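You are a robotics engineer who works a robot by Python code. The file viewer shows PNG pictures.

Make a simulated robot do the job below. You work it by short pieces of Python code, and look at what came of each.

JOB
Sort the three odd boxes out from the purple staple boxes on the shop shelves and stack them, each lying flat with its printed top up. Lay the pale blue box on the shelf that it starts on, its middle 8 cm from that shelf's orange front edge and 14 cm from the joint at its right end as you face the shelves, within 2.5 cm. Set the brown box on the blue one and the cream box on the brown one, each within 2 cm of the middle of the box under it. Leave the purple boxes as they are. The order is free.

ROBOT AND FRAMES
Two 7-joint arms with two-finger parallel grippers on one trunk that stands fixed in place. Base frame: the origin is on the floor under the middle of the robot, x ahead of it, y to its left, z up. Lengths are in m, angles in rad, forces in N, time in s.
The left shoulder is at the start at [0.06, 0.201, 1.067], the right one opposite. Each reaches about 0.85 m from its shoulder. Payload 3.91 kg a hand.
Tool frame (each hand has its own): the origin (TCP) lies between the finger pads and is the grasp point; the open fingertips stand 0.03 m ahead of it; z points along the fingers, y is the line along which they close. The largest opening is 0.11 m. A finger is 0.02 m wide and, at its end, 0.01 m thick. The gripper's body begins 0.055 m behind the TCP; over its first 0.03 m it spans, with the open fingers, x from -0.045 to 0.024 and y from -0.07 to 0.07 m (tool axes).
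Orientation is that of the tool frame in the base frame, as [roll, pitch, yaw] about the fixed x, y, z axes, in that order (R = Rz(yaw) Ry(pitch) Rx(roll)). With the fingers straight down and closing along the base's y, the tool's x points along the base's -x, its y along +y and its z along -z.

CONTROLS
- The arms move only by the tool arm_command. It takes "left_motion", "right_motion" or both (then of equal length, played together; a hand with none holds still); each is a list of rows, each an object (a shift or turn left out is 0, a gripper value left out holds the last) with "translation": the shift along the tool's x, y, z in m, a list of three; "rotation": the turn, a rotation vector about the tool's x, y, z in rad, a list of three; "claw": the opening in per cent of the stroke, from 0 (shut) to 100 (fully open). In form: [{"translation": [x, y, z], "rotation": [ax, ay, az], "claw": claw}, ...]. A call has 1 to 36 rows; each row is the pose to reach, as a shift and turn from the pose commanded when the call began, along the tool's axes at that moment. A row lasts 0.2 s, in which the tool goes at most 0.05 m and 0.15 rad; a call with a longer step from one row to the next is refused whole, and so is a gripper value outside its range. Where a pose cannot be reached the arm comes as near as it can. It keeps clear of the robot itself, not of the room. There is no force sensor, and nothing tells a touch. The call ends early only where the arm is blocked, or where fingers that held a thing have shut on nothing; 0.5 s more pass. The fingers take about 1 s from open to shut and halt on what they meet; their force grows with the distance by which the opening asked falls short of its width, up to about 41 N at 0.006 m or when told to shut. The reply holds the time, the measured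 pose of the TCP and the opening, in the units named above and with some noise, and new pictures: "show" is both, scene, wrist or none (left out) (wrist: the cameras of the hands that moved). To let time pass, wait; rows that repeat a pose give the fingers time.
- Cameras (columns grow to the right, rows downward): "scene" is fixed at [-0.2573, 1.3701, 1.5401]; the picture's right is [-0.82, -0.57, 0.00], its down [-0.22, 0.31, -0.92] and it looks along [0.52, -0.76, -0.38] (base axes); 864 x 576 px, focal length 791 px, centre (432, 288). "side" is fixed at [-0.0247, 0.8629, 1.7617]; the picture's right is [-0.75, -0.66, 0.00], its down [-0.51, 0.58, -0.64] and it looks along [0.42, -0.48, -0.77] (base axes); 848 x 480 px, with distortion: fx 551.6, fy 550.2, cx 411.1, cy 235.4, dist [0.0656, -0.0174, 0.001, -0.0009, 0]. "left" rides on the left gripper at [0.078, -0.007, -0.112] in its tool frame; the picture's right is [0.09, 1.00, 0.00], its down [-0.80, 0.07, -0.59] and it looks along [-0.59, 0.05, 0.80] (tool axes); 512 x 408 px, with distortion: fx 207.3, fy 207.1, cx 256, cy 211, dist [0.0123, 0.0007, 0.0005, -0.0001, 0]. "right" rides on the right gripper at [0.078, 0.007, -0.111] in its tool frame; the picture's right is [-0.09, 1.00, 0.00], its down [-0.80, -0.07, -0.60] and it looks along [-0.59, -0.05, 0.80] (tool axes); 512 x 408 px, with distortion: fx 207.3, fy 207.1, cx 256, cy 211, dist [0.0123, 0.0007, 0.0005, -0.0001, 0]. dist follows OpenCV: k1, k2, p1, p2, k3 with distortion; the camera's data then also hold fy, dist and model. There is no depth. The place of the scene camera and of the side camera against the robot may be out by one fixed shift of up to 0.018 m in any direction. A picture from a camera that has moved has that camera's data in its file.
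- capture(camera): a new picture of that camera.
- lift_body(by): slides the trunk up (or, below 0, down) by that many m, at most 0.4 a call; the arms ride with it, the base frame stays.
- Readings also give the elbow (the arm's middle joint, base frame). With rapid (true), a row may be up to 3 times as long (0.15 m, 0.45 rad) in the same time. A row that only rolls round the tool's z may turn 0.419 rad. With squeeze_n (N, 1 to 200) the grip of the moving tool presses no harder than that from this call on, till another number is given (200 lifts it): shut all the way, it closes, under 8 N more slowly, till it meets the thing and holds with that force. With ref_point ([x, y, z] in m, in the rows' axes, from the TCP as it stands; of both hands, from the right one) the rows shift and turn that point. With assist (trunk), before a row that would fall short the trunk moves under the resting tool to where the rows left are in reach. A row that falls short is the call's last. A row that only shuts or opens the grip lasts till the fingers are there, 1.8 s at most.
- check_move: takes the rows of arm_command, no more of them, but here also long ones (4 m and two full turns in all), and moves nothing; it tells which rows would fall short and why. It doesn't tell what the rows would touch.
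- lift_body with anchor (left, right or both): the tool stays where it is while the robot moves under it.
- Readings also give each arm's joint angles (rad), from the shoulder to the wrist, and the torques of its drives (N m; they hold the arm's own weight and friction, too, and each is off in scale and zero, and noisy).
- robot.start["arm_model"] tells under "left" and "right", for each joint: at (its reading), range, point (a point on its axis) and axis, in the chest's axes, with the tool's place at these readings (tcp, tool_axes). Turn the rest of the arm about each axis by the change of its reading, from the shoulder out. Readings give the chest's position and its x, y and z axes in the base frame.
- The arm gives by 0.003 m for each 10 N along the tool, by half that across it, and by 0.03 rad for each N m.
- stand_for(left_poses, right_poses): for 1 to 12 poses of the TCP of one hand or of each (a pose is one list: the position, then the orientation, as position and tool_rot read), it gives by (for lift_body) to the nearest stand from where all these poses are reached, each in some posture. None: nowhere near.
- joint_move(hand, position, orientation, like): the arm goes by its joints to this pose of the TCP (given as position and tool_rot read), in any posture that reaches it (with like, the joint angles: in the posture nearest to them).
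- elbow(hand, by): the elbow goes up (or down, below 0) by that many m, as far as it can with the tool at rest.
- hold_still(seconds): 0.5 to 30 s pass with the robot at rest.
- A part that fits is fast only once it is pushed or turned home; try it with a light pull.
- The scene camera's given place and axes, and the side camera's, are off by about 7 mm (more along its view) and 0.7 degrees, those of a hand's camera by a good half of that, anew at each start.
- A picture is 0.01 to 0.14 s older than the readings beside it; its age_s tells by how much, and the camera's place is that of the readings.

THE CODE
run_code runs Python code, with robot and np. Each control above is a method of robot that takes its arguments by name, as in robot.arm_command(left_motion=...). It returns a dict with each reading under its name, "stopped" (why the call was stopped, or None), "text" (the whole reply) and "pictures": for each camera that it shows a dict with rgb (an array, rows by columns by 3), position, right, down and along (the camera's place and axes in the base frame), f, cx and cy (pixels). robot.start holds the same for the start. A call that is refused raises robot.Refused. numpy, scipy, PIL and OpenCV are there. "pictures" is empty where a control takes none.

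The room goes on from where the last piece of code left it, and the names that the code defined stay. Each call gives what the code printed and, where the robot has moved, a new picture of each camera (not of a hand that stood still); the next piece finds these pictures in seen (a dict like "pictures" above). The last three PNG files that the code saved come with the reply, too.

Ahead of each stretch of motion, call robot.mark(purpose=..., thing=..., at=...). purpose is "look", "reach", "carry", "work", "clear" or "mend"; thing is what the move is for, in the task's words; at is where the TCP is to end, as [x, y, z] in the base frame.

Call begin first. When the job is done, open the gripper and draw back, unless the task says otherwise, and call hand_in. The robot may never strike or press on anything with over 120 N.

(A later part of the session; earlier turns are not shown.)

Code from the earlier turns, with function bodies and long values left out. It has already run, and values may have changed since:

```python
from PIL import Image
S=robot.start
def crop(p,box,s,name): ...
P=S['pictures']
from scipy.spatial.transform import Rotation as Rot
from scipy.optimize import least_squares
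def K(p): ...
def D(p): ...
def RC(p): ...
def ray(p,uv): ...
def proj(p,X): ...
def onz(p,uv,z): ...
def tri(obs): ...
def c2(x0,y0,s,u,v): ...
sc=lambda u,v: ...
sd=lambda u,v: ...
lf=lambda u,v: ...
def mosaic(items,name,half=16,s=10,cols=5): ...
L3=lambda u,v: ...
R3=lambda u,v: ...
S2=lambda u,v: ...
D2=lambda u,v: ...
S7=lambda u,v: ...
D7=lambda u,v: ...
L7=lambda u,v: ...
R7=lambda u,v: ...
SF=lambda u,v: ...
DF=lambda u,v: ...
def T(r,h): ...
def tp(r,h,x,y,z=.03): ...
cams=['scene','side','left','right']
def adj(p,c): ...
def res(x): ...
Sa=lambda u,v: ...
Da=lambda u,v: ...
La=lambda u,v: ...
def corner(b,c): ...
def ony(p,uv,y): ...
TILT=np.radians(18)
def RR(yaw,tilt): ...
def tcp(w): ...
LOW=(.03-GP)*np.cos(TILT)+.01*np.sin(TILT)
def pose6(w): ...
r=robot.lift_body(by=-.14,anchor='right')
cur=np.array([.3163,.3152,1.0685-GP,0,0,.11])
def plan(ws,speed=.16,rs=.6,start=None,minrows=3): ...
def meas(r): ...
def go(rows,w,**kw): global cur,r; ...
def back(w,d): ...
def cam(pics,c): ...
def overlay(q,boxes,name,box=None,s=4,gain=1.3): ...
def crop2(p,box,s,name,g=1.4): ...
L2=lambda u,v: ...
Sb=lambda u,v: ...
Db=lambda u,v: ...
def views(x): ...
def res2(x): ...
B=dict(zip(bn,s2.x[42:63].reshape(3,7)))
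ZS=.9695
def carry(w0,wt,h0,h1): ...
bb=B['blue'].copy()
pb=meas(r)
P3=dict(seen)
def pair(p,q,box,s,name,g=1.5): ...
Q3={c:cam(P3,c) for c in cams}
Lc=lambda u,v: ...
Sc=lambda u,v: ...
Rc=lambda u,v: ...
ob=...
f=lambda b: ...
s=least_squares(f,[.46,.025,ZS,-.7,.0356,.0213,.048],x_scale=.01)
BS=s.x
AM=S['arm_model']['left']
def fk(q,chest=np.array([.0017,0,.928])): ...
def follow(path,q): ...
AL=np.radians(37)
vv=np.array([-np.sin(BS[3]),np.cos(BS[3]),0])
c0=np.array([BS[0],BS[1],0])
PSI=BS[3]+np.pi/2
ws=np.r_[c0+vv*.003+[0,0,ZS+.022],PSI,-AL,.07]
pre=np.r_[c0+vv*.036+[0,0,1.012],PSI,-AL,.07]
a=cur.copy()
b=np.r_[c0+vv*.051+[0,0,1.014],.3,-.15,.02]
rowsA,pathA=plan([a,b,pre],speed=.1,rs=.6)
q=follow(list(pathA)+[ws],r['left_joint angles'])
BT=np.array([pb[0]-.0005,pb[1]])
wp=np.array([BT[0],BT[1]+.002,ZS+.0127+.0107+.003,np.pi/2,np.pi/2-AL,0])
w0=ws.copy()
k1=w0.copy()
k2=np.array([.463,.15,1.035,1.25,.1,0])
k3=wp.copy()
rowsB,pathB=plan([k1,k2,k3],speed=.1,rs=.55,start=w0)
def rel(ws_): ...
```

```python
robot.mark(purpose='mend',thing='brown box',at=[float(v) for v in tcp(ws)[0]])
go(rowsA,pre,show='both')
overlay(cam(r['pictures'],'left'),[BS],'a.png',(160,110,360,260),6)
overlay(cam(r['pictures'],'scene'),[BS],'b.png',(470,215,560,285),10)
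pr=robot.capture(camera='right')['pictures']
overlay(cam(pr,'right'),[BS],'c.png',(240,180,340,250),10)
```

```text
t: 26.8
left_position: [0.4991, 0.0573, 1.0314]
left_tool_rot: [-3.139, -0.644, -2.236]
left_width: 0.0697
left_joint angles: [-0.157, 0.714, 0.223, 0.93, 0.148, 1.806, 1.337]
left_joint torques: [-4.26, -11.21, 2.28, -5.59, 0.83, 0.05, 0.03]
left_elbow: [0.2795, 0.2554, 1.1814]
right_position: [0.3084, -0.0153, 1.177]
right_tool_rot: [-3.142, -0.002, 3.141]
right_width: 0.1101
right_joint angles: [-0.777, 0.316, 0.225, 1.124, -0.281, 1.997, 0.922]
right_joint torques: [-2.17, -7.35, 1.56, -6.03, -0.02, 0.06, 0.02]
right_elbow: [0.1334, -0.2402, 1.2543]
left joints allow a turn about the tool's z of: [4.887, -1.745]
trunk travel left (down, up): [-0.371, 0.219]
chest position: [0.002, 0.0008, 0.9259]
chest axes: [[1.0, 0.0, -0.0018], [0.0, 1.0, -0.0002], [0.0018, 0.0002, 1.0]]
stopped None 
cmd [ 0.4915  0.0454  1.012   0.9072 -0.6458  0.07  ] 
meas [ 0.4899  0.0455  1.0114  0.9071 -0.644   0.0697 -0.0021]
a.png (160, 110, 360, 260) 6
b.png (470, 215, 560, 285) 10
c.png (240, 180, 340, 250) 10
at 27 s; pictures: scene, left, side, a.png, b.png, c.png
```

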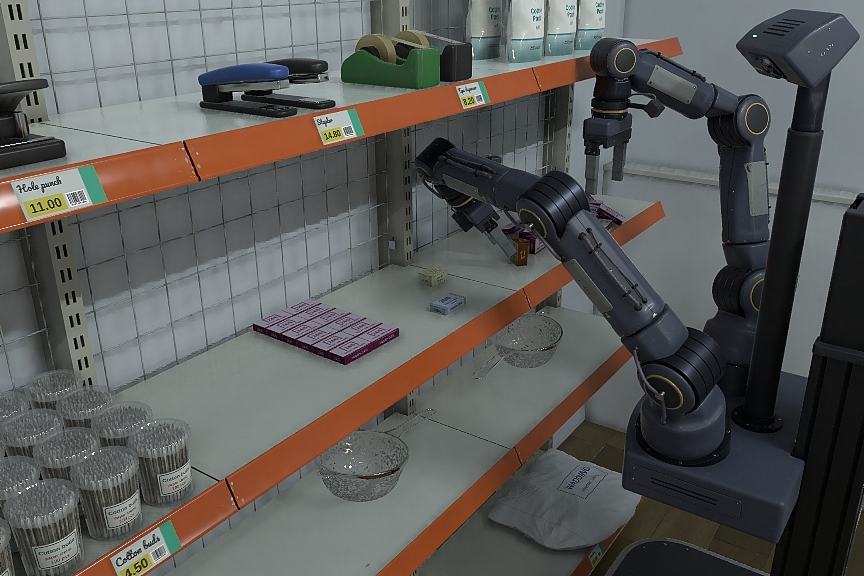

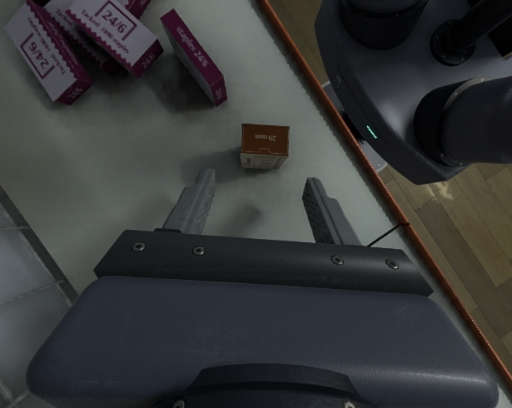

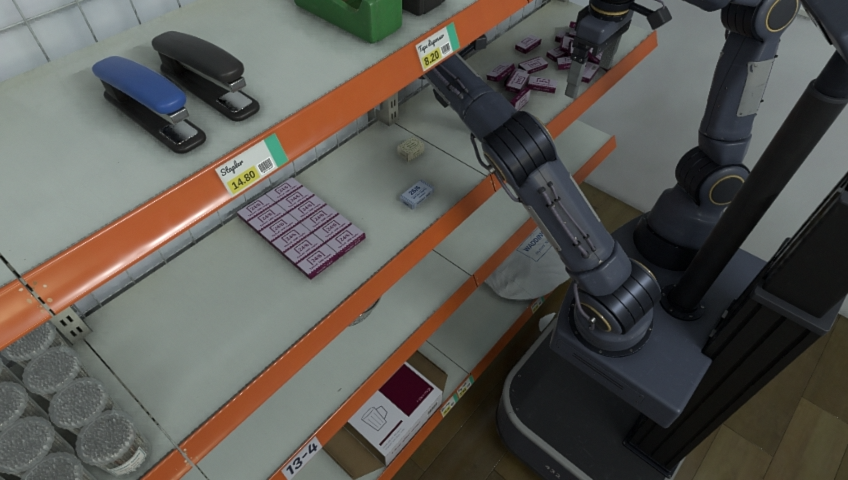

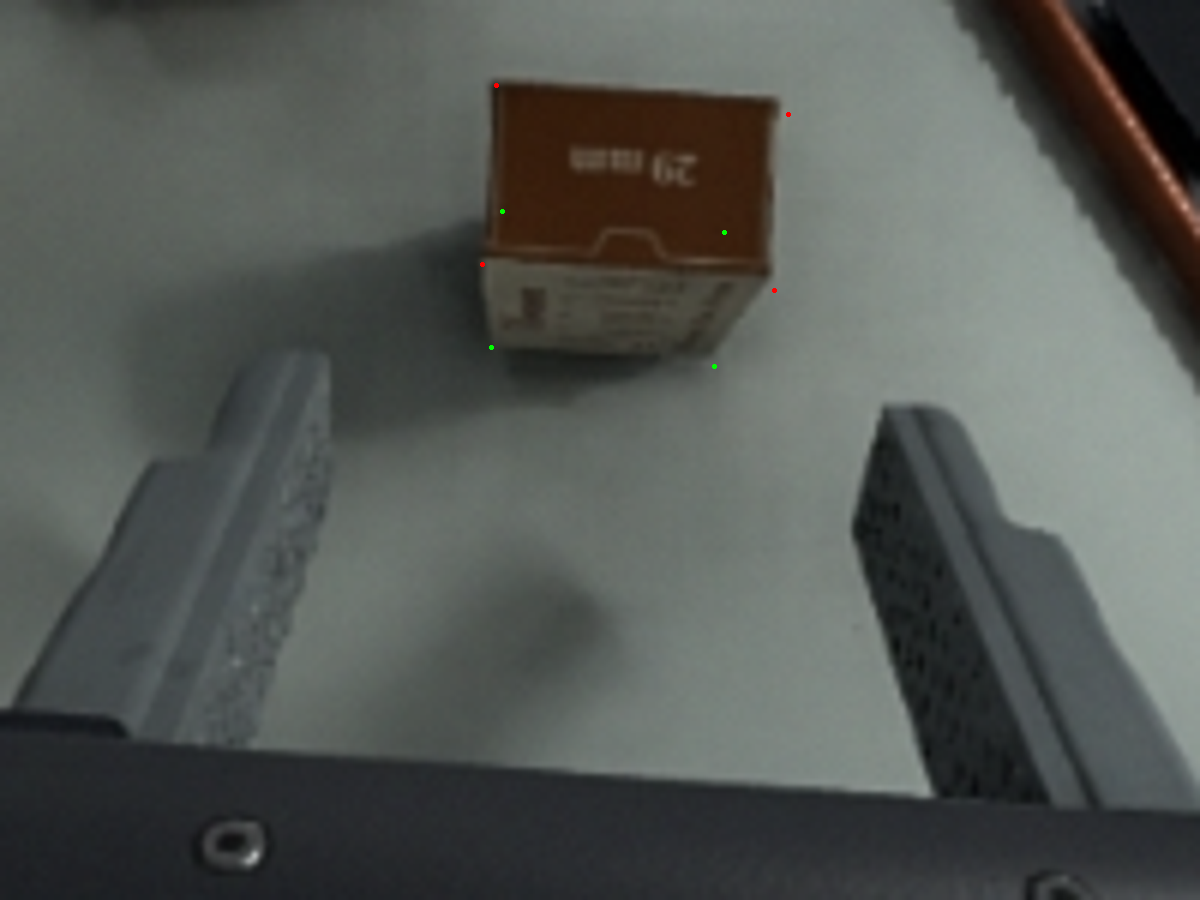

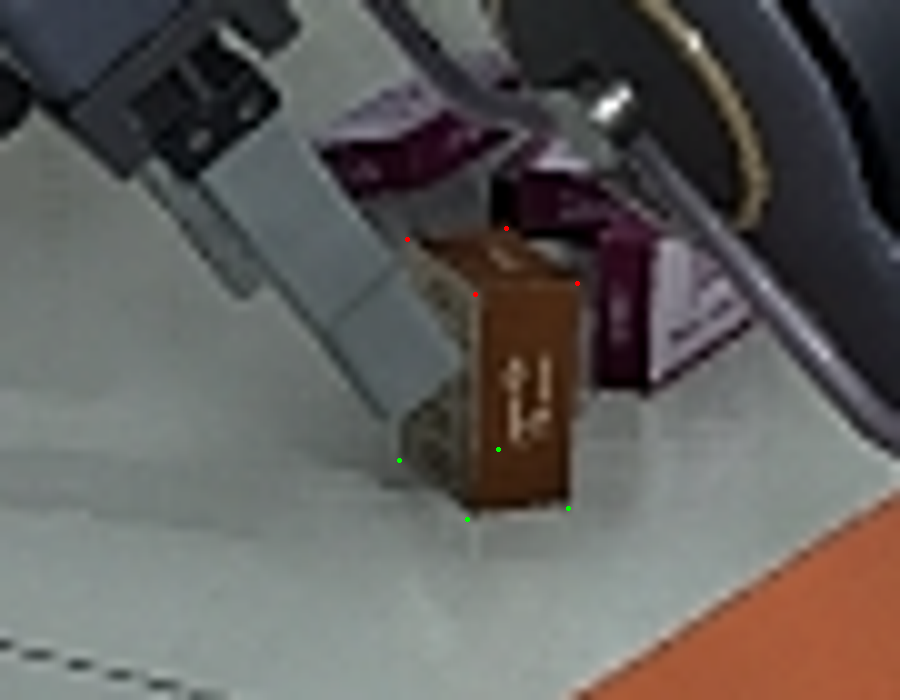

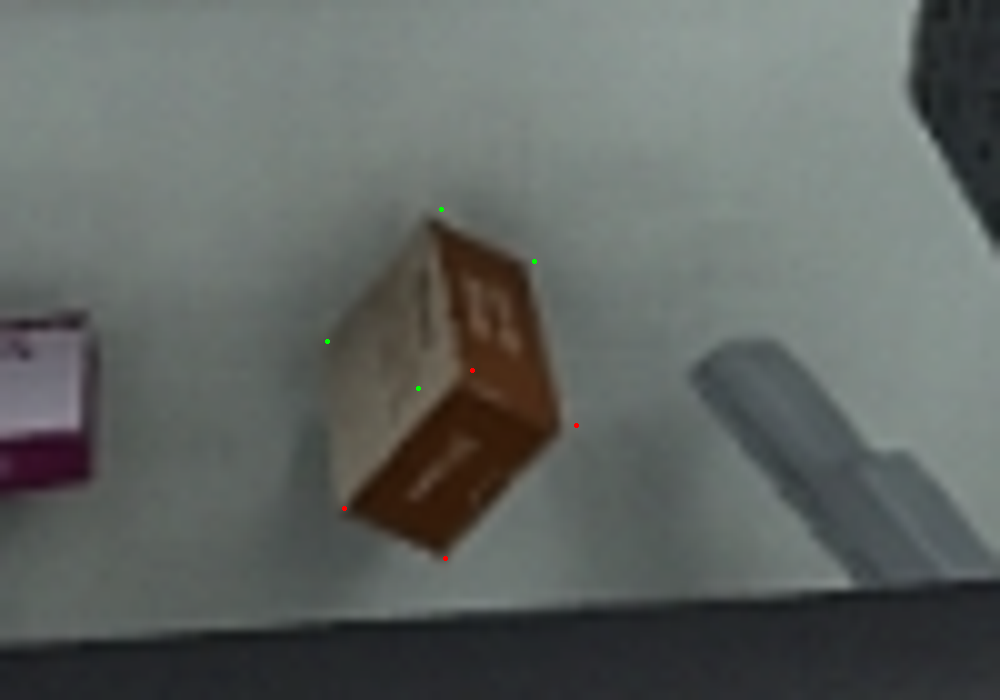

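```python
q4=cam(r['pictures'],'left'); L4=lambda u,v:c2(160,110,6,u,v)
ob4=[((1,-1,1),L4(492,80)),((-1,-1,1),L4(781,99)),((-1,1,1),L4(771,277)),((1,1,1),L4(481,257)),((1,1,0),L4(492,345)),((-1,1,0),L4(712,359))]
f=lambda p:np.concatenate([proj(q4,corner([p[0],p[1],ZS,p[2],p[3],p[4],.0482],k_))[0]-uv for k_,uv in ob4])
s=least_squares(f,[.47,.017,-.66,.0356,.0213],x_scale=.01); print(s.x,np.sqrt(np.mean(s.fun**2)))
BS=np.array([s.x[0],s.x[1],ZS,s.x[2],s.x[3],s.x[4],.0482])
vv=np.array([-np.sin(BS[3]),np.cos(BS[3]),0]); c0=np.array([BS[0],BS[1],0]); PSI=BS[3]+np.pi/2
assert abs(PSI-cur[3])<.08 and np.linalg.norm(c0[:2]-[.4693,.0171])<.004
ws=np.r_[c0+vv*.003+[0,0,ZS+.022],PSI,-AL,.056]
rows,path=plan([ws],speed=.05)
rows.append(dict(rows[-1],claw=0.))
w=ws.copy(); w[5]=0
go(rows,w,show='both',squeeze_n=14)
overlay(cam(r['pictures'],'left'),[BS],'a.png',(160,110,360,260),6)
overlay(cam(r['pictures'],'scene'),[BS],'b.png',(470,215,560,285),10)
```

```text
[ 0.4694  0.0162 -0.6377  0.0356  0.022 ] 0.18348727336559825
t: 30.0
left_position: [0.4794, 0.0284, 1.0101]
left_tool_rot: [3.137, -0.65, -2.204]
left_width: 0.0362
left_joint angles: [-0.183, 0.672, 0.223, 1.096, 0.169, 1.665, 1.374]
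left_joint torques: [-3.68, -10.2, 2.22, -4.91, 0.51, 0.31, 0.02]
left_elbow: [0.2698, 0.2558, 1.1896]
right_position: [0.3076, -0.0171, 1.1781]
right_tool_rot: [-3.142, -0.002, 3.141]
right_width: 0.1101
right_joint angles: [-0.777, 0.316, 0.223, 1.124, -0.281, 1.995, 0.922]
right_joint torques: [-2.33, -7.37, 1.67, -5.8, 0.03, 0.05, 0.05]
right_elbow: [0.1334, -0.2402, 1.2543]
left joints allow a turn about the tool's z of: [5.061, -1.745]
trunk travel left (down, up): [-0.371, 0.219]
chest position: [0.0019, 0.0007, 0.9259]
chest axes: [[1.0, 0.0, -0.0018], [0.0, 1.0, -0.0001], [0.0018, 0.0001, 1.0]]
stopped None 
cmd [ 0.4712  0.0186  0.9915  0.9331 -0.6458  0.    ] 
meas [ 0.4704  0.0163  0.9902  0.9348 -0.65    0.0362  0.0037]
a.png (160, 110, 360, 260) 6
b.png (470, 215, 560, 285) 10
at 30 s; pictures: scene, left, side, a.png, b.png
```

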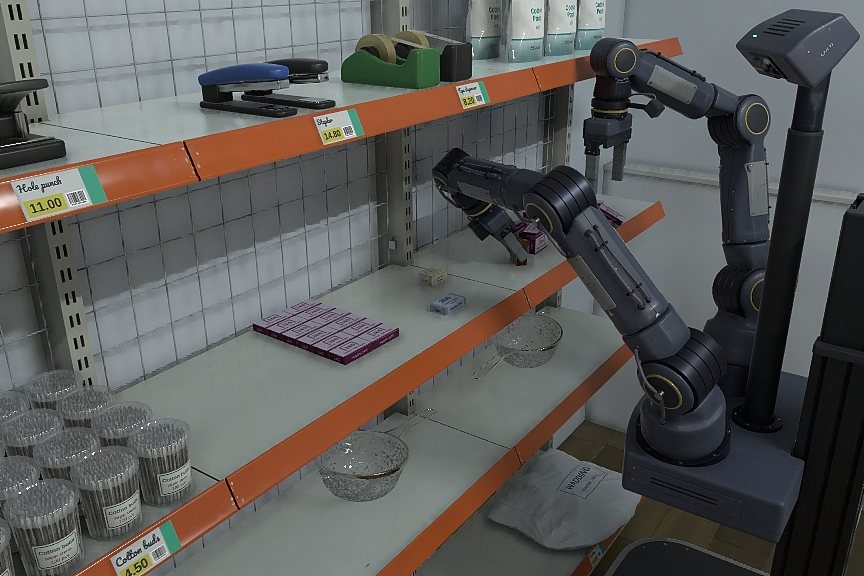

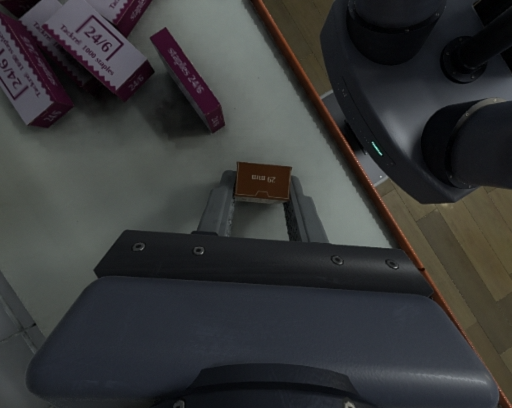

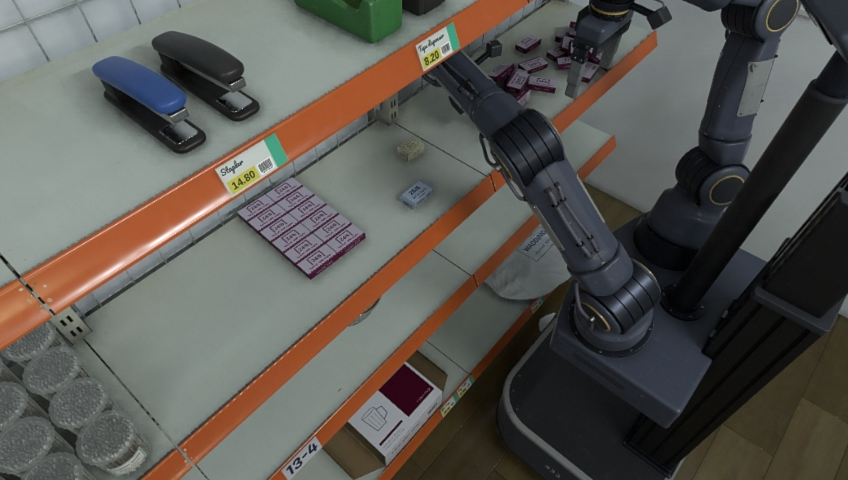

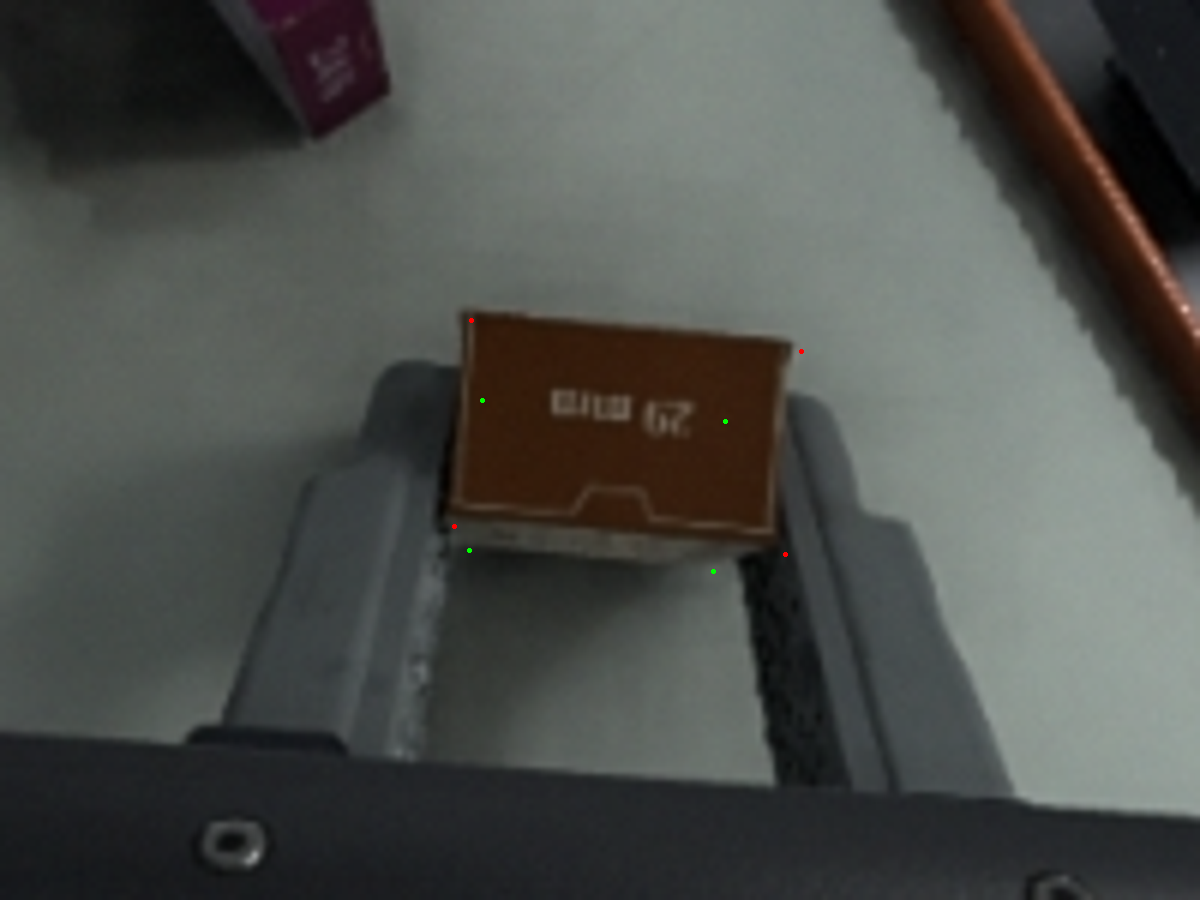

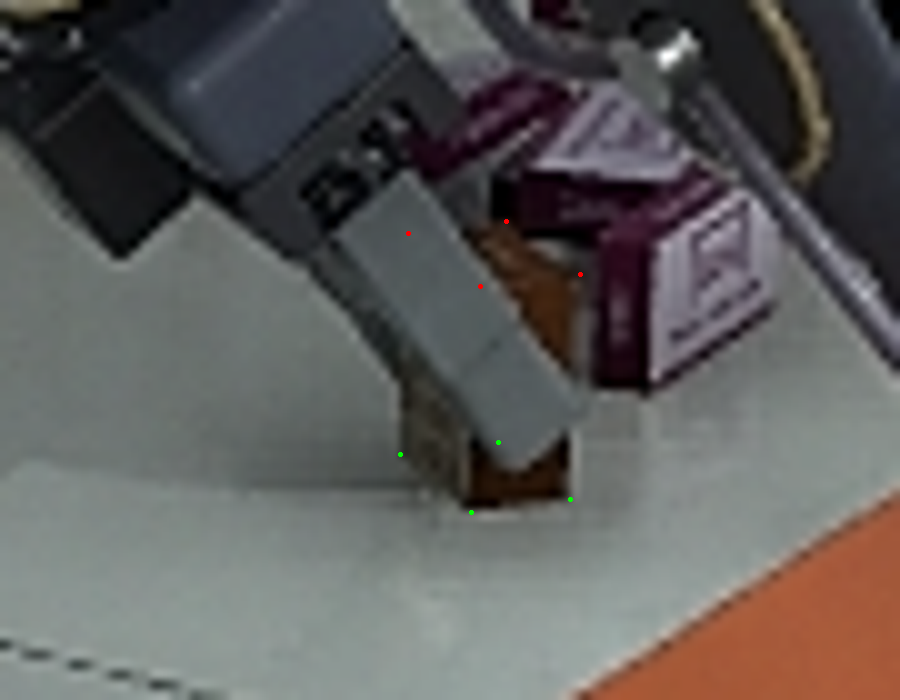

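```python
gs=meas(r)
wp=np.array([BT[0],BT[1]+.0034,ZS+.0127+.011+.0015,np.pi/2,np.pi/2+gs[4],0])
k1=cur.copy();k1[2]+=.028;k1[1]+=.004
k2=np.array([.464,.15,1.04,1.26,.1,0])
k3=wp.copy();k3[2]+=.022;k3[1]-=.002
k25=wp.copy();k25[2]=1.035;k25[1]-=.03;k25[3]-=.04;k25[4]-=.12
rowsB,pathB=plan([k1,k2,k25,k3],speed=.1,rs=.55); print(len(rowsB))
robot.mark(purpose='carry',thing='brown box',at=[float(v) for v in tcp(wp)[0]])
go(rowsB,k3,show='both')
bb[:2]=BT
m=meas(r); bh=np.array([m[0],m[1]-.0034,m[2]-.0125,0,.036,.0482,.022])
overlay(cam(r['pictures'],'left'),[bb,bh],'a.png',(160,90,360,260),6)
overlay(cam(r['pictures'],'scene'),[bb,bh],'b.png',(405,250,505,330),10)
pr=robot.capture(camera='side')['pictures']
overlay(cam(pr,'side'),[bb,bh],'c.png',(375,150,465,225),10)
```

```text
23
t: 34.9
left_position: [0.4604, 0.2655, 1.0323]
left_tool_rot: [3.133, 0.921, -1.58]
left_width: 0.0363
left_joint angles: [-0.513, 0.456, -0.155, 1.527, -1.08, 1.754, 2.063]
left_joint torques: [-3.25, -7.45, 1.08, -6.02, -1.0, 0.54, 0.08]
left_elbow: [0.1881, 0.2365, 1.2389]
right_position: [0.3077, -0.017, 1.1781]
right_tool_rot: [-3.142, -0.002, 3.141]
right_width: 0.1101
right_joint angles: [-0.777, 0.316, 0.223, 1.124, -0.281, 1.995, 0.922]
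right_joint torques: [-2.3, -7.3, 1.42, -5.96, -0.02, 0.1, 0.02]
right_elbow: [0.1357, -0.2418, 1.2558]
left joints allow a turn about the tool's z of: [5.061, -0.873]
trunk travel left (down, up): [-0.371, 0.219]
chest position: [0.0018, 0.0008, 0.9262]
chest axes: [[1.0, 0.0, -0.0017], [0.0, 1.0, -0.0002], [0.0017, 0.0002, 1.0]]
stopped None 
cmd [0.4606 0.2893 1.0167 1.5708 0.9208 0.    ] 
meas [0.4604 0.2854 1.0172 1.5684 0.921  0.0363 0.0052]
a.png (160, 90, 360, 260) 6
b.png (405, 250, 505, 330) 10
c.png (375, 150, 465, 225) 10
at 35 s; pictures: scene, left, side, a.png, b.png, c.png
```

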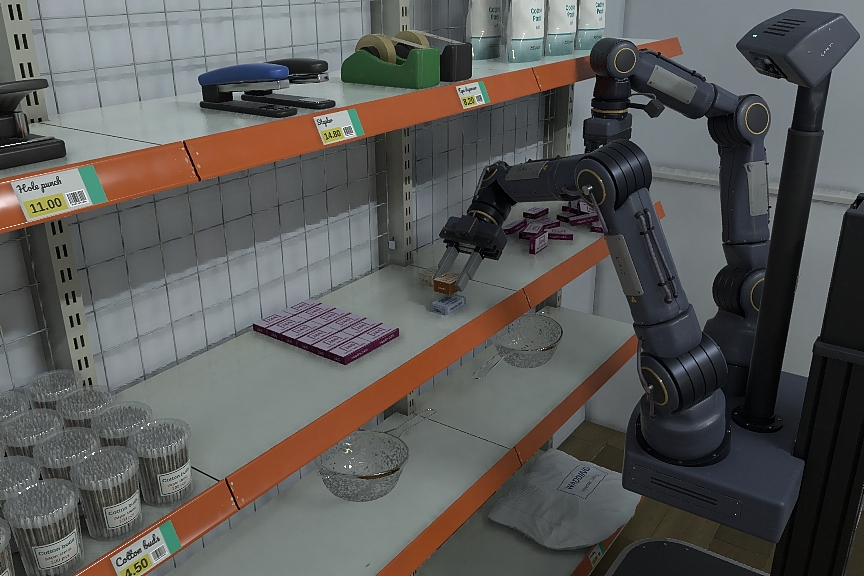

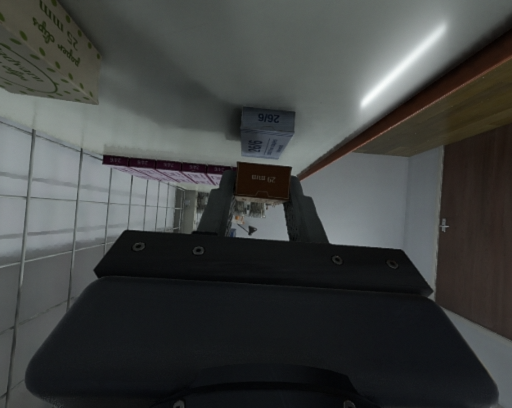

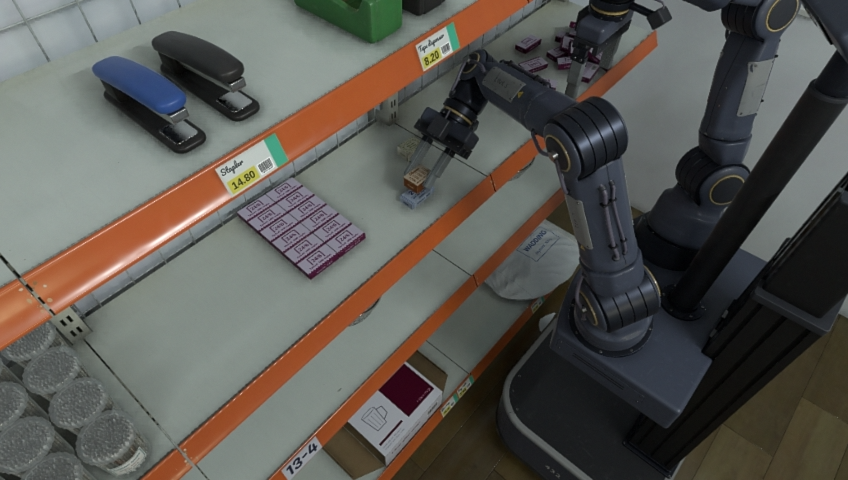

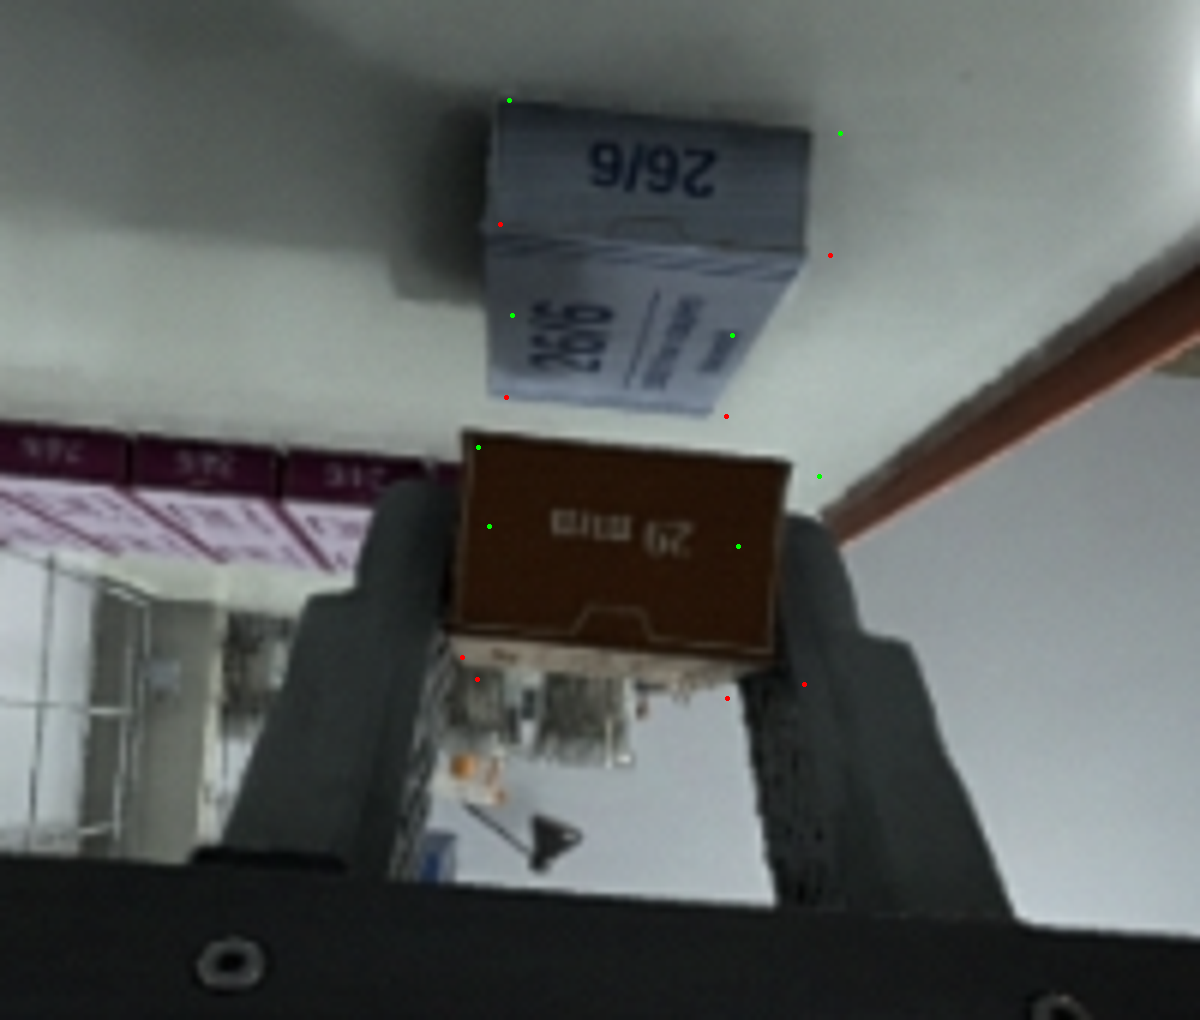

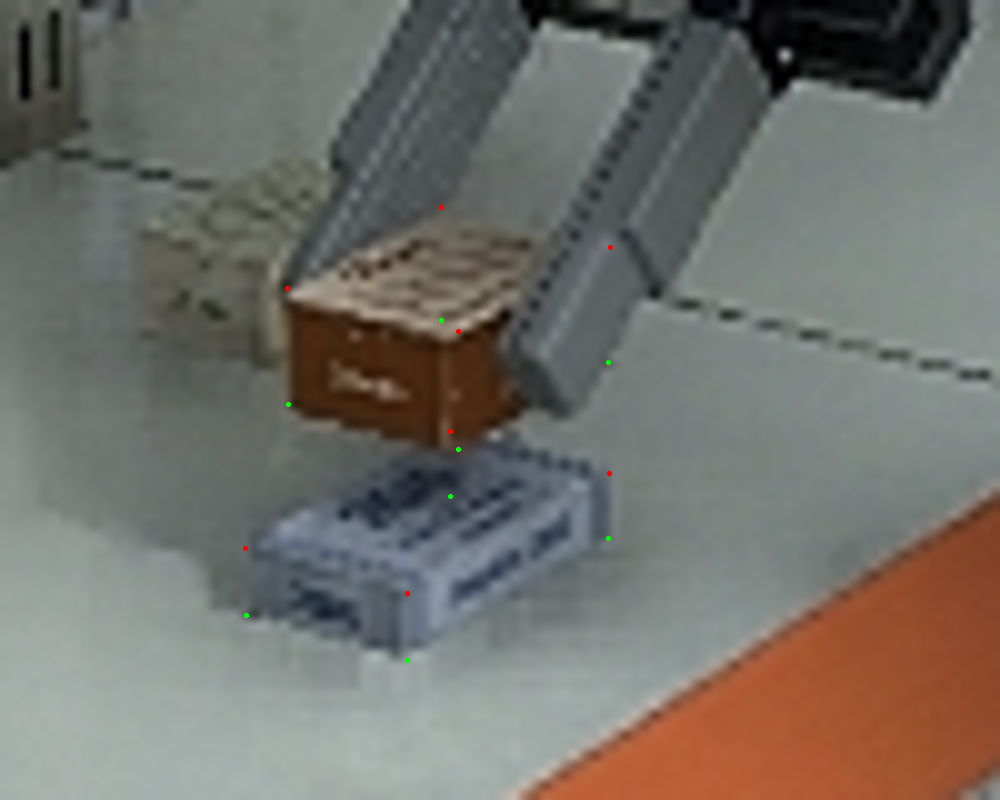

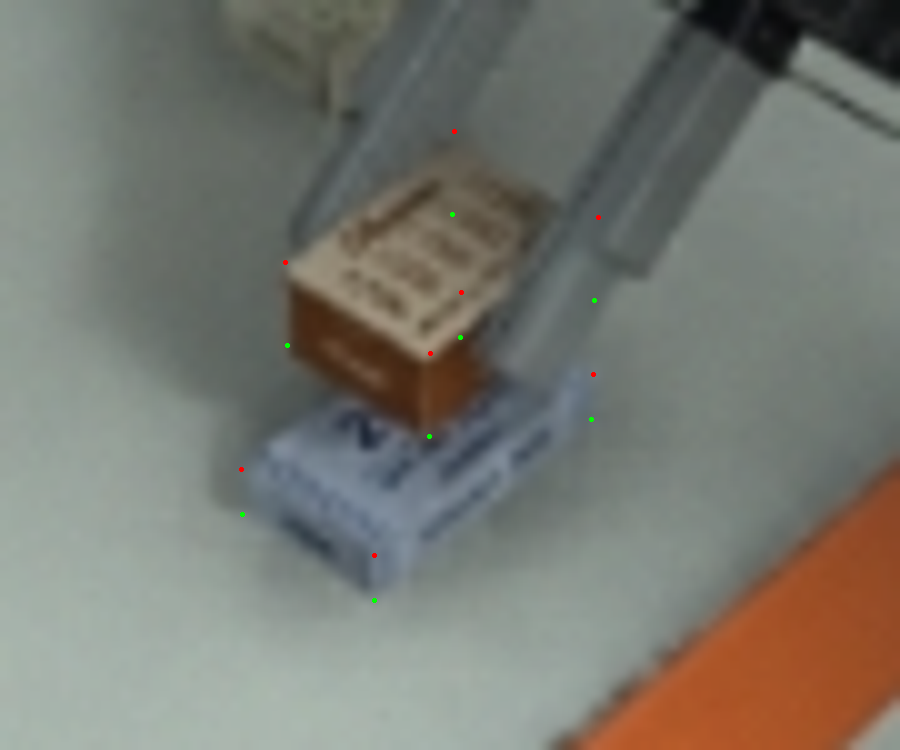

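```python
wp=cur.copy(); wp[1]+=.004; wp[2]-=.0212
rows,path=plan([wp],speed=.04)
go(rows,wp,show='both')
bh=np.array([BT[0],BT[1],ZS+.0127,0,.0356,.0482,.0213])
overlay(cam(r['pictures'],'left'),[bb,bh],'a.png',(160,110,360,240),6,2)
overlay(cam(r['pictures'],'scene'),[bb,bh],'b.png',(405,250,505,330),10)
```

```text
t: 36.0
left_position: [0.4608, 0.2717, 1.0108]
left_tool_rot: [3.14, 0.922, -1.575]
left_width: 0.0363
left_joint angles: [-0.496, 0.464, -0.162, 1.576, -1.08, 1.705, 2.108]
left_joint torques: [-2.87, -6.79, 0.76, -4.53, -0.02, 0.18, 0.0]
left_elbow: [0.1918, 0.2363, 1.2377]
right_position: [0.3075, -0.0172, 1.1783]
right_tool_rot: [-3.142, -0.002, 3.141]
right_width: 0.1101
right_joint angles: [-0.777, 0.316, 0.223, 1.124, -0.281, 1.995, 0.922]
right_joint torques: [-2.14, -7.48, 1.31, -5.56, 0.02, -0.02, 0.01]
right_elbow: [0.1357, -0.2418, 1.2558]
left joints allow a turn about the tool's z of: [5.236, -0.873]
trunk travel left (down, up): [-0.371, 0.219]
chest position: [0.0016, 0.0006, 0.9264]
chest axes: [[1.0, 0.0, -0.0014], [0.0, 1.0, 0.0], [0.0014, 0.0, 1.0]]
stopped None 
cmd [0.4606 0.2933 0.9955 1.5708 0.9208 0.    ] 
meas [0.4608 0.2916 0.9957 1.5679 0.922  0.0363 0.001 ]
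a.png (160, 110, 360, 240) 6
b.png (405, 250, 505, 330) 10
at 36 s; pictures: scene, left, side, a.png, b.png
```

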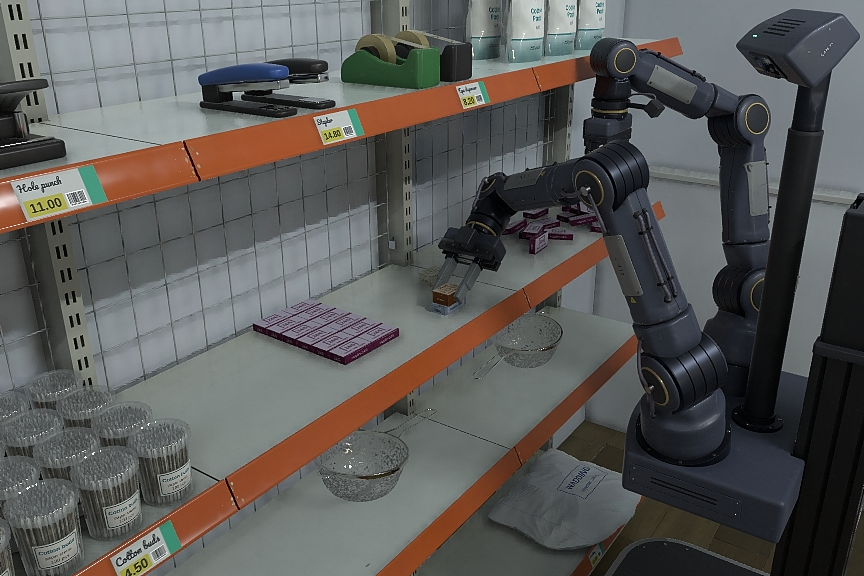

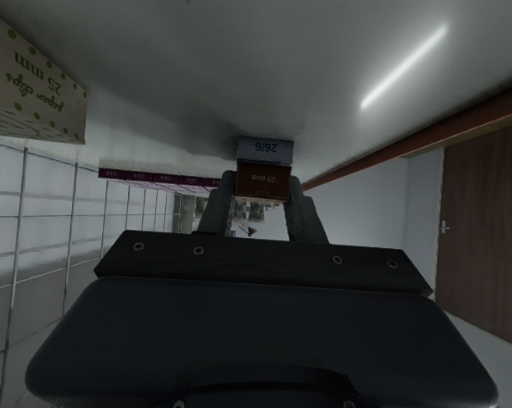

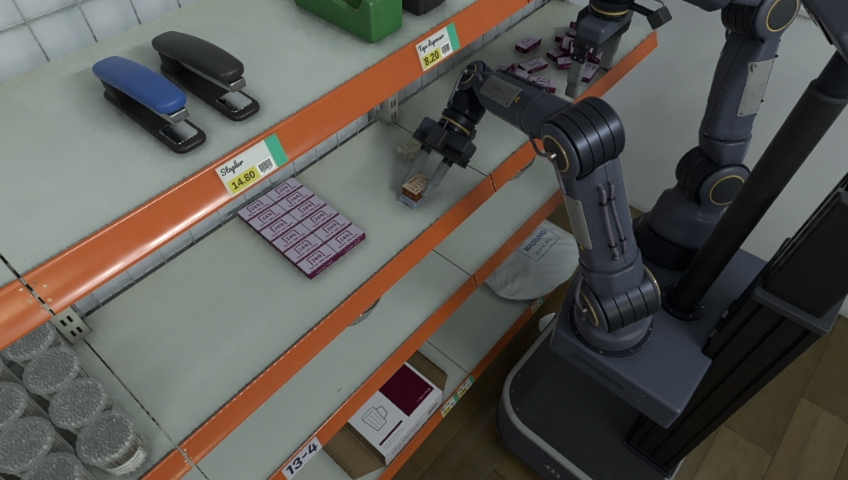

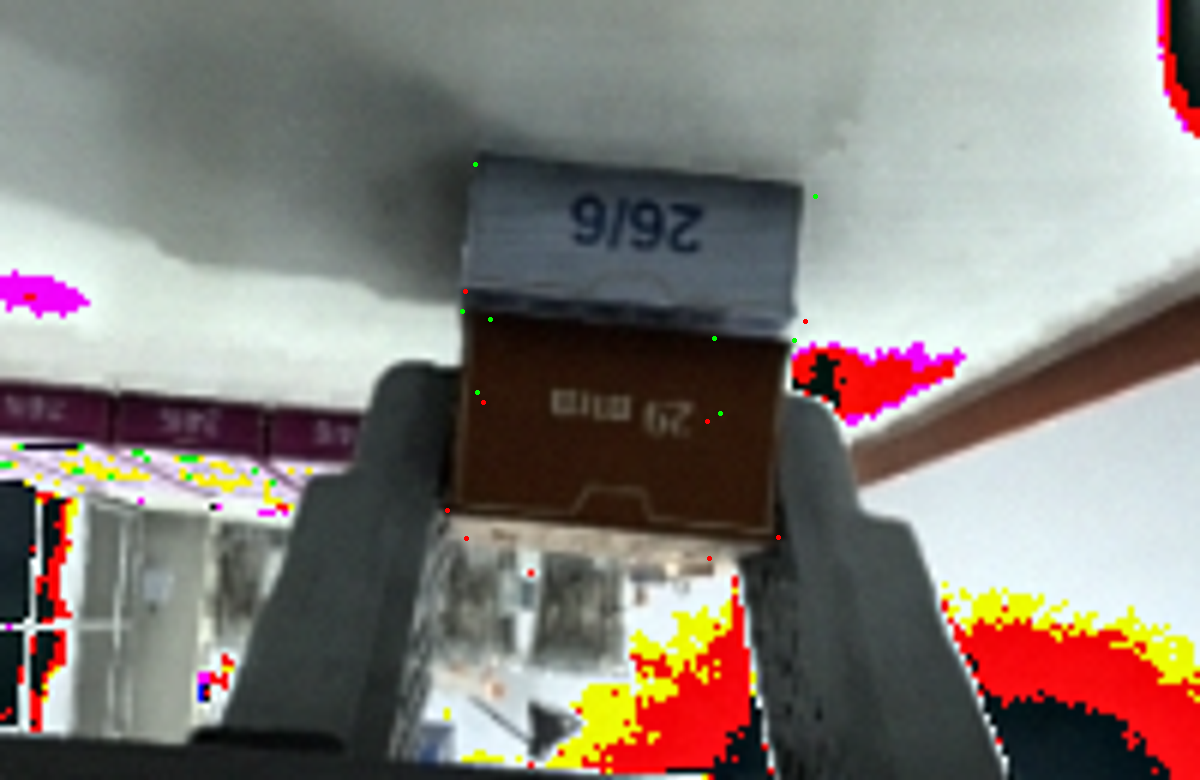

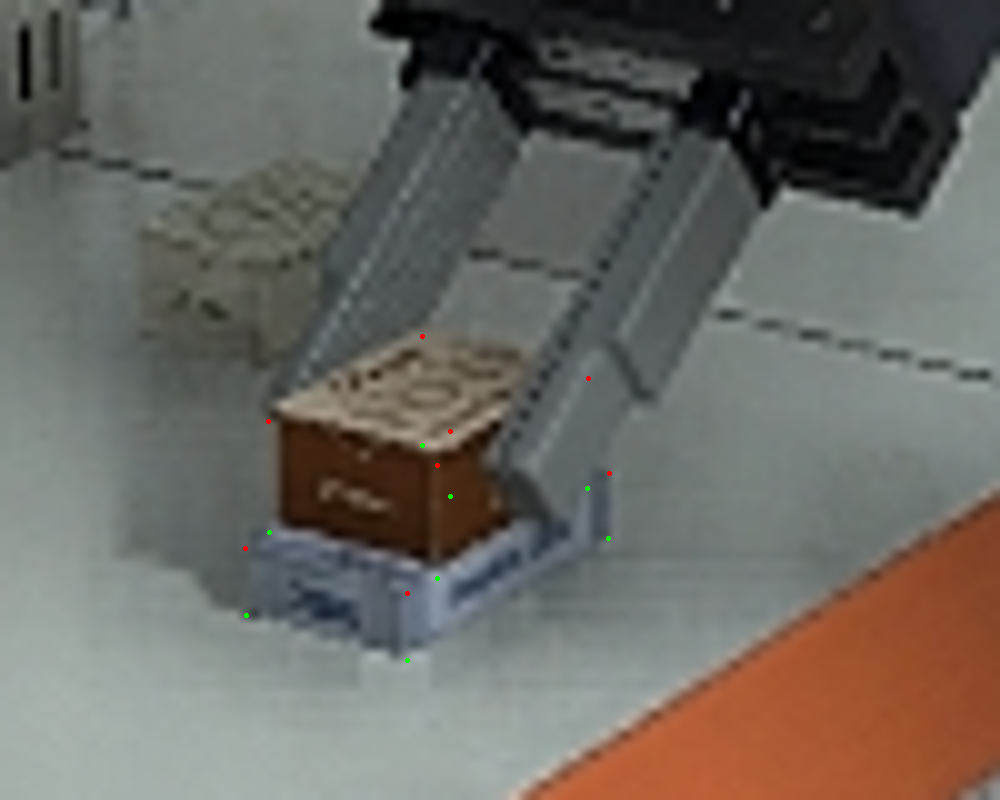

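```python
pbr=meas(r)
wc=np.array([B['cream'][0],B['cream'][1]+.001,ZS+LOW+.005,B['cream'][3],TILT,.068])
pre=back(wc,.038); pre[5]=.076
w=cur.copy(); w[5]=.06
a=w.copy(); a[2]=1.03; a[1]-=.018; a[4]-=.08
b=np.array([.5,.232,1.04,.7,.5,.07])
rows,path=plan([a,b,pre],speed=.1,rs=.62,start=w); print(len(rows))
follow(path[::2],r['left_joint angles'])
ck=robot.check_move(left_motion=rows); print(ck['text']); assert 'every row' in ck['text']
robot.mark(purpose='clear',thing='brown box',at=[float(v) for v in tcp(cur)[0]])
go([dict(claw=.06/.11*100)],w); assert r['left_width']>.056
robot.mark(purpose='reach',thing='cream box',at=[float(v) for v in tcp(wc)[0]])
go(rows,pre,show='both')
overlay(cam(r['pictures'],'left'),[B['cream']],'a.png',(160,110,360,240),6)
overlay(cam(r['pictures'],'scene'),[bb,bh,B['cream']],'b.png',(395,235,505,330),10)
```

```text
24
[0.461 0.29  1.002 1.571 0.909] q [-0.49  0.46 -0.16  1.56 -1.07  1.71  2.09] elb [0.19 0.24 1.24] wr [0.461 0.109 1.143]
[0.461 0.282 1.02  1.571 0.874] q [-0.51  0.45 -0.15  1.5  -1.05  1.75  2.04] elb [0.19 0.24 1.24] wr [0.461 0.106 1.168]
[0.461 0.273 1.031 1.567 0.824] q [-0.52  0.44 -0.13  1.45 -1.01  1.77  2.01] elb [0.18 0.24 1.24] wr [0.46  0.104 1.187]
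[0.464 0.263 1.035 1.483 0.758] q [-0.51  0.4  -0.1   1.46 -0.98  1.73  1.95] elb [0.18 0.25 1.24] wr [0.451 0.105 1.202]
[0.473 0.253 1.037 1.296 0.68 ] q [-0.5   0.34 -0.06  1.49 -0.96  1.63  1.8 ] elb [0.16 0.26 1.25] wr [0.433 0.114 1.216]
[0.484 0.244 1.039 1.04  0.598] q [-0.46  0.27 -0.03  1.52 -0.91  1.49  1.56] elb [0.14 0.27 1.25] wr [0.419 0.132 1.229]
[0.496 0.235 1.04  0.781 0.524] q [-0.4   0.23  0.    1.51 -0.82  1.37  1.27] elb [0.13 0.29 1.25] wr [0.414 0.154 1.239]
[0.506 0.227 1.039 0.572 0.463] q [-0.34  0.23  0.03  1.48 -0.72  1.31  1.02] elb [0.13 0.29 1.25] wr [0.42  0.171 1.245]
[0.517 0.219 1.035 0.379 0.412] q [-0.28  0.24  0.05  1.44 -0.63  1.27  0.77] elb [0.14 0.29 1.24] wr [0.431 0.184 1.246]
[0.526 0.212 1.03  0.206 0.371] q [-0.23  0.27  0.08  1.4  -0.55  1.26  0.56] elb [0.15 0.29 1.24] wr [0.445 0.195 1.244]
[0.534 0.207 1.025 0.062 0.34 ] q [-0.18  0.3   0.1   1.36 -0.49  1.26  0.38] elb [0.16 0.29 1.24] wr [0.458 0.202 1.241]
[ 0.54   0.203  1.02  -0.043  0.32 ] q [-0.15  0.33  0.12  1.33 -0.46  1.27  0.26] elb [0.17 0.29 1.23] wr [0.468 0.206 1.238]
every row is in reach
t: 36.7
left_position: [0.4615, 0.2722, 1.009]
left_tool_rot: [3.138, 0.924, -1.573]
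left_width: 0.0602
left_joint angles: [-0.496, 0.468, -0.162, 1.578, -1.08, 1.702, 2.114]
left_joint torques: [-3.43, -7.63, 1.03, -5.73, -0.74, 0.7, 0.0]
left_elbow: [0.1942, 0.2396, 1.2353]
right_position: [0.3077, -0.0169, 1.1781]
right_tool_rot: [-3.142, -0.002, 3.141]
right_width: 0.1101
right_joint angles: [-0.777, 0.316, 0.223, 1.124, -0.281, 1.995, 0.922]
right_joint torques: [-2.83, -7.55, 1.21, -5.74, -0.01, 0.05, 0.07]
right_elbow: [0.1357, -0.2418, 1.2558]
left joints allow a turn about the tool's z of: [5.236, -0.873]
trunk travel left (down, up): [-0.371, 0.219]
chest position: [0.0017, 0.0008, 0.9262]
chest axes: [[1.0, 0.0, -0.0015], [0.0, 1.0, -0.0002], [0.0015, 0.0002, 1.0]]
stopped None 
cmd [0.4606 0.2933 0.9955 1.5708 0.9208 0.06  ] 
meas [0.4615 0.2922 0.9939 1.5715 0.924  0.0602 0.0022]
t: 41.9
left_position: [0.5339, 0.2007, 1.0404]
left_tool_rot: [-3.139, 0.319, 3.064]
left_width: 0.0751
left_joint angles: [-0.166, 0.332, 0.112, 1.33, -0.442, 1.269, 0.222]
left_joint torques: [-3.51, -8.08, 2.18, -6.44, -0.11, -0.54, 0.08]
left_elbow: [0.1686, 0.2949, 1.232]
right_position: [0.3076, -0.0167, 1.1782]
right_tool_rot: [-3.142, -0.002, 3.141]
right_width: 0.1101
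right_joint angles: [-0.777, 0.316, 0.223, 1.124, -0.281, 1.995, 0.922]
right_joint torques: [-2.42, -7.12, 1.41, -5.93, 0.0, 0.06, 0.03]
right_elbow: [0.1357, -0.2418, 1.2558]
left joints allow a turn about the tool's z of: [3.316, -2.967]
trunk travel left (down, up): [-0.371, 0.219]
chest position: [0.0017, 0.001, 0.9262]
chest axes: [[1.0, 0.0, -0.0015], [0.0, 1.0, -0.0004], [0.0015, 0.0004, 1.0]]
stopped None 
cmd [ 0.5425  0.2016  1.0185 -0.0776  0.3142  0.076 ] 
meas [ 0.5417  0.2     1.0167 -0.0784  0.319   0.0751 -0.0025]
a.png (160, 110, 360, 240) 6
b.png (395, 235, 505, 330) 10
at 42 s; pictures: scene, left, side, a.png, b.png
```

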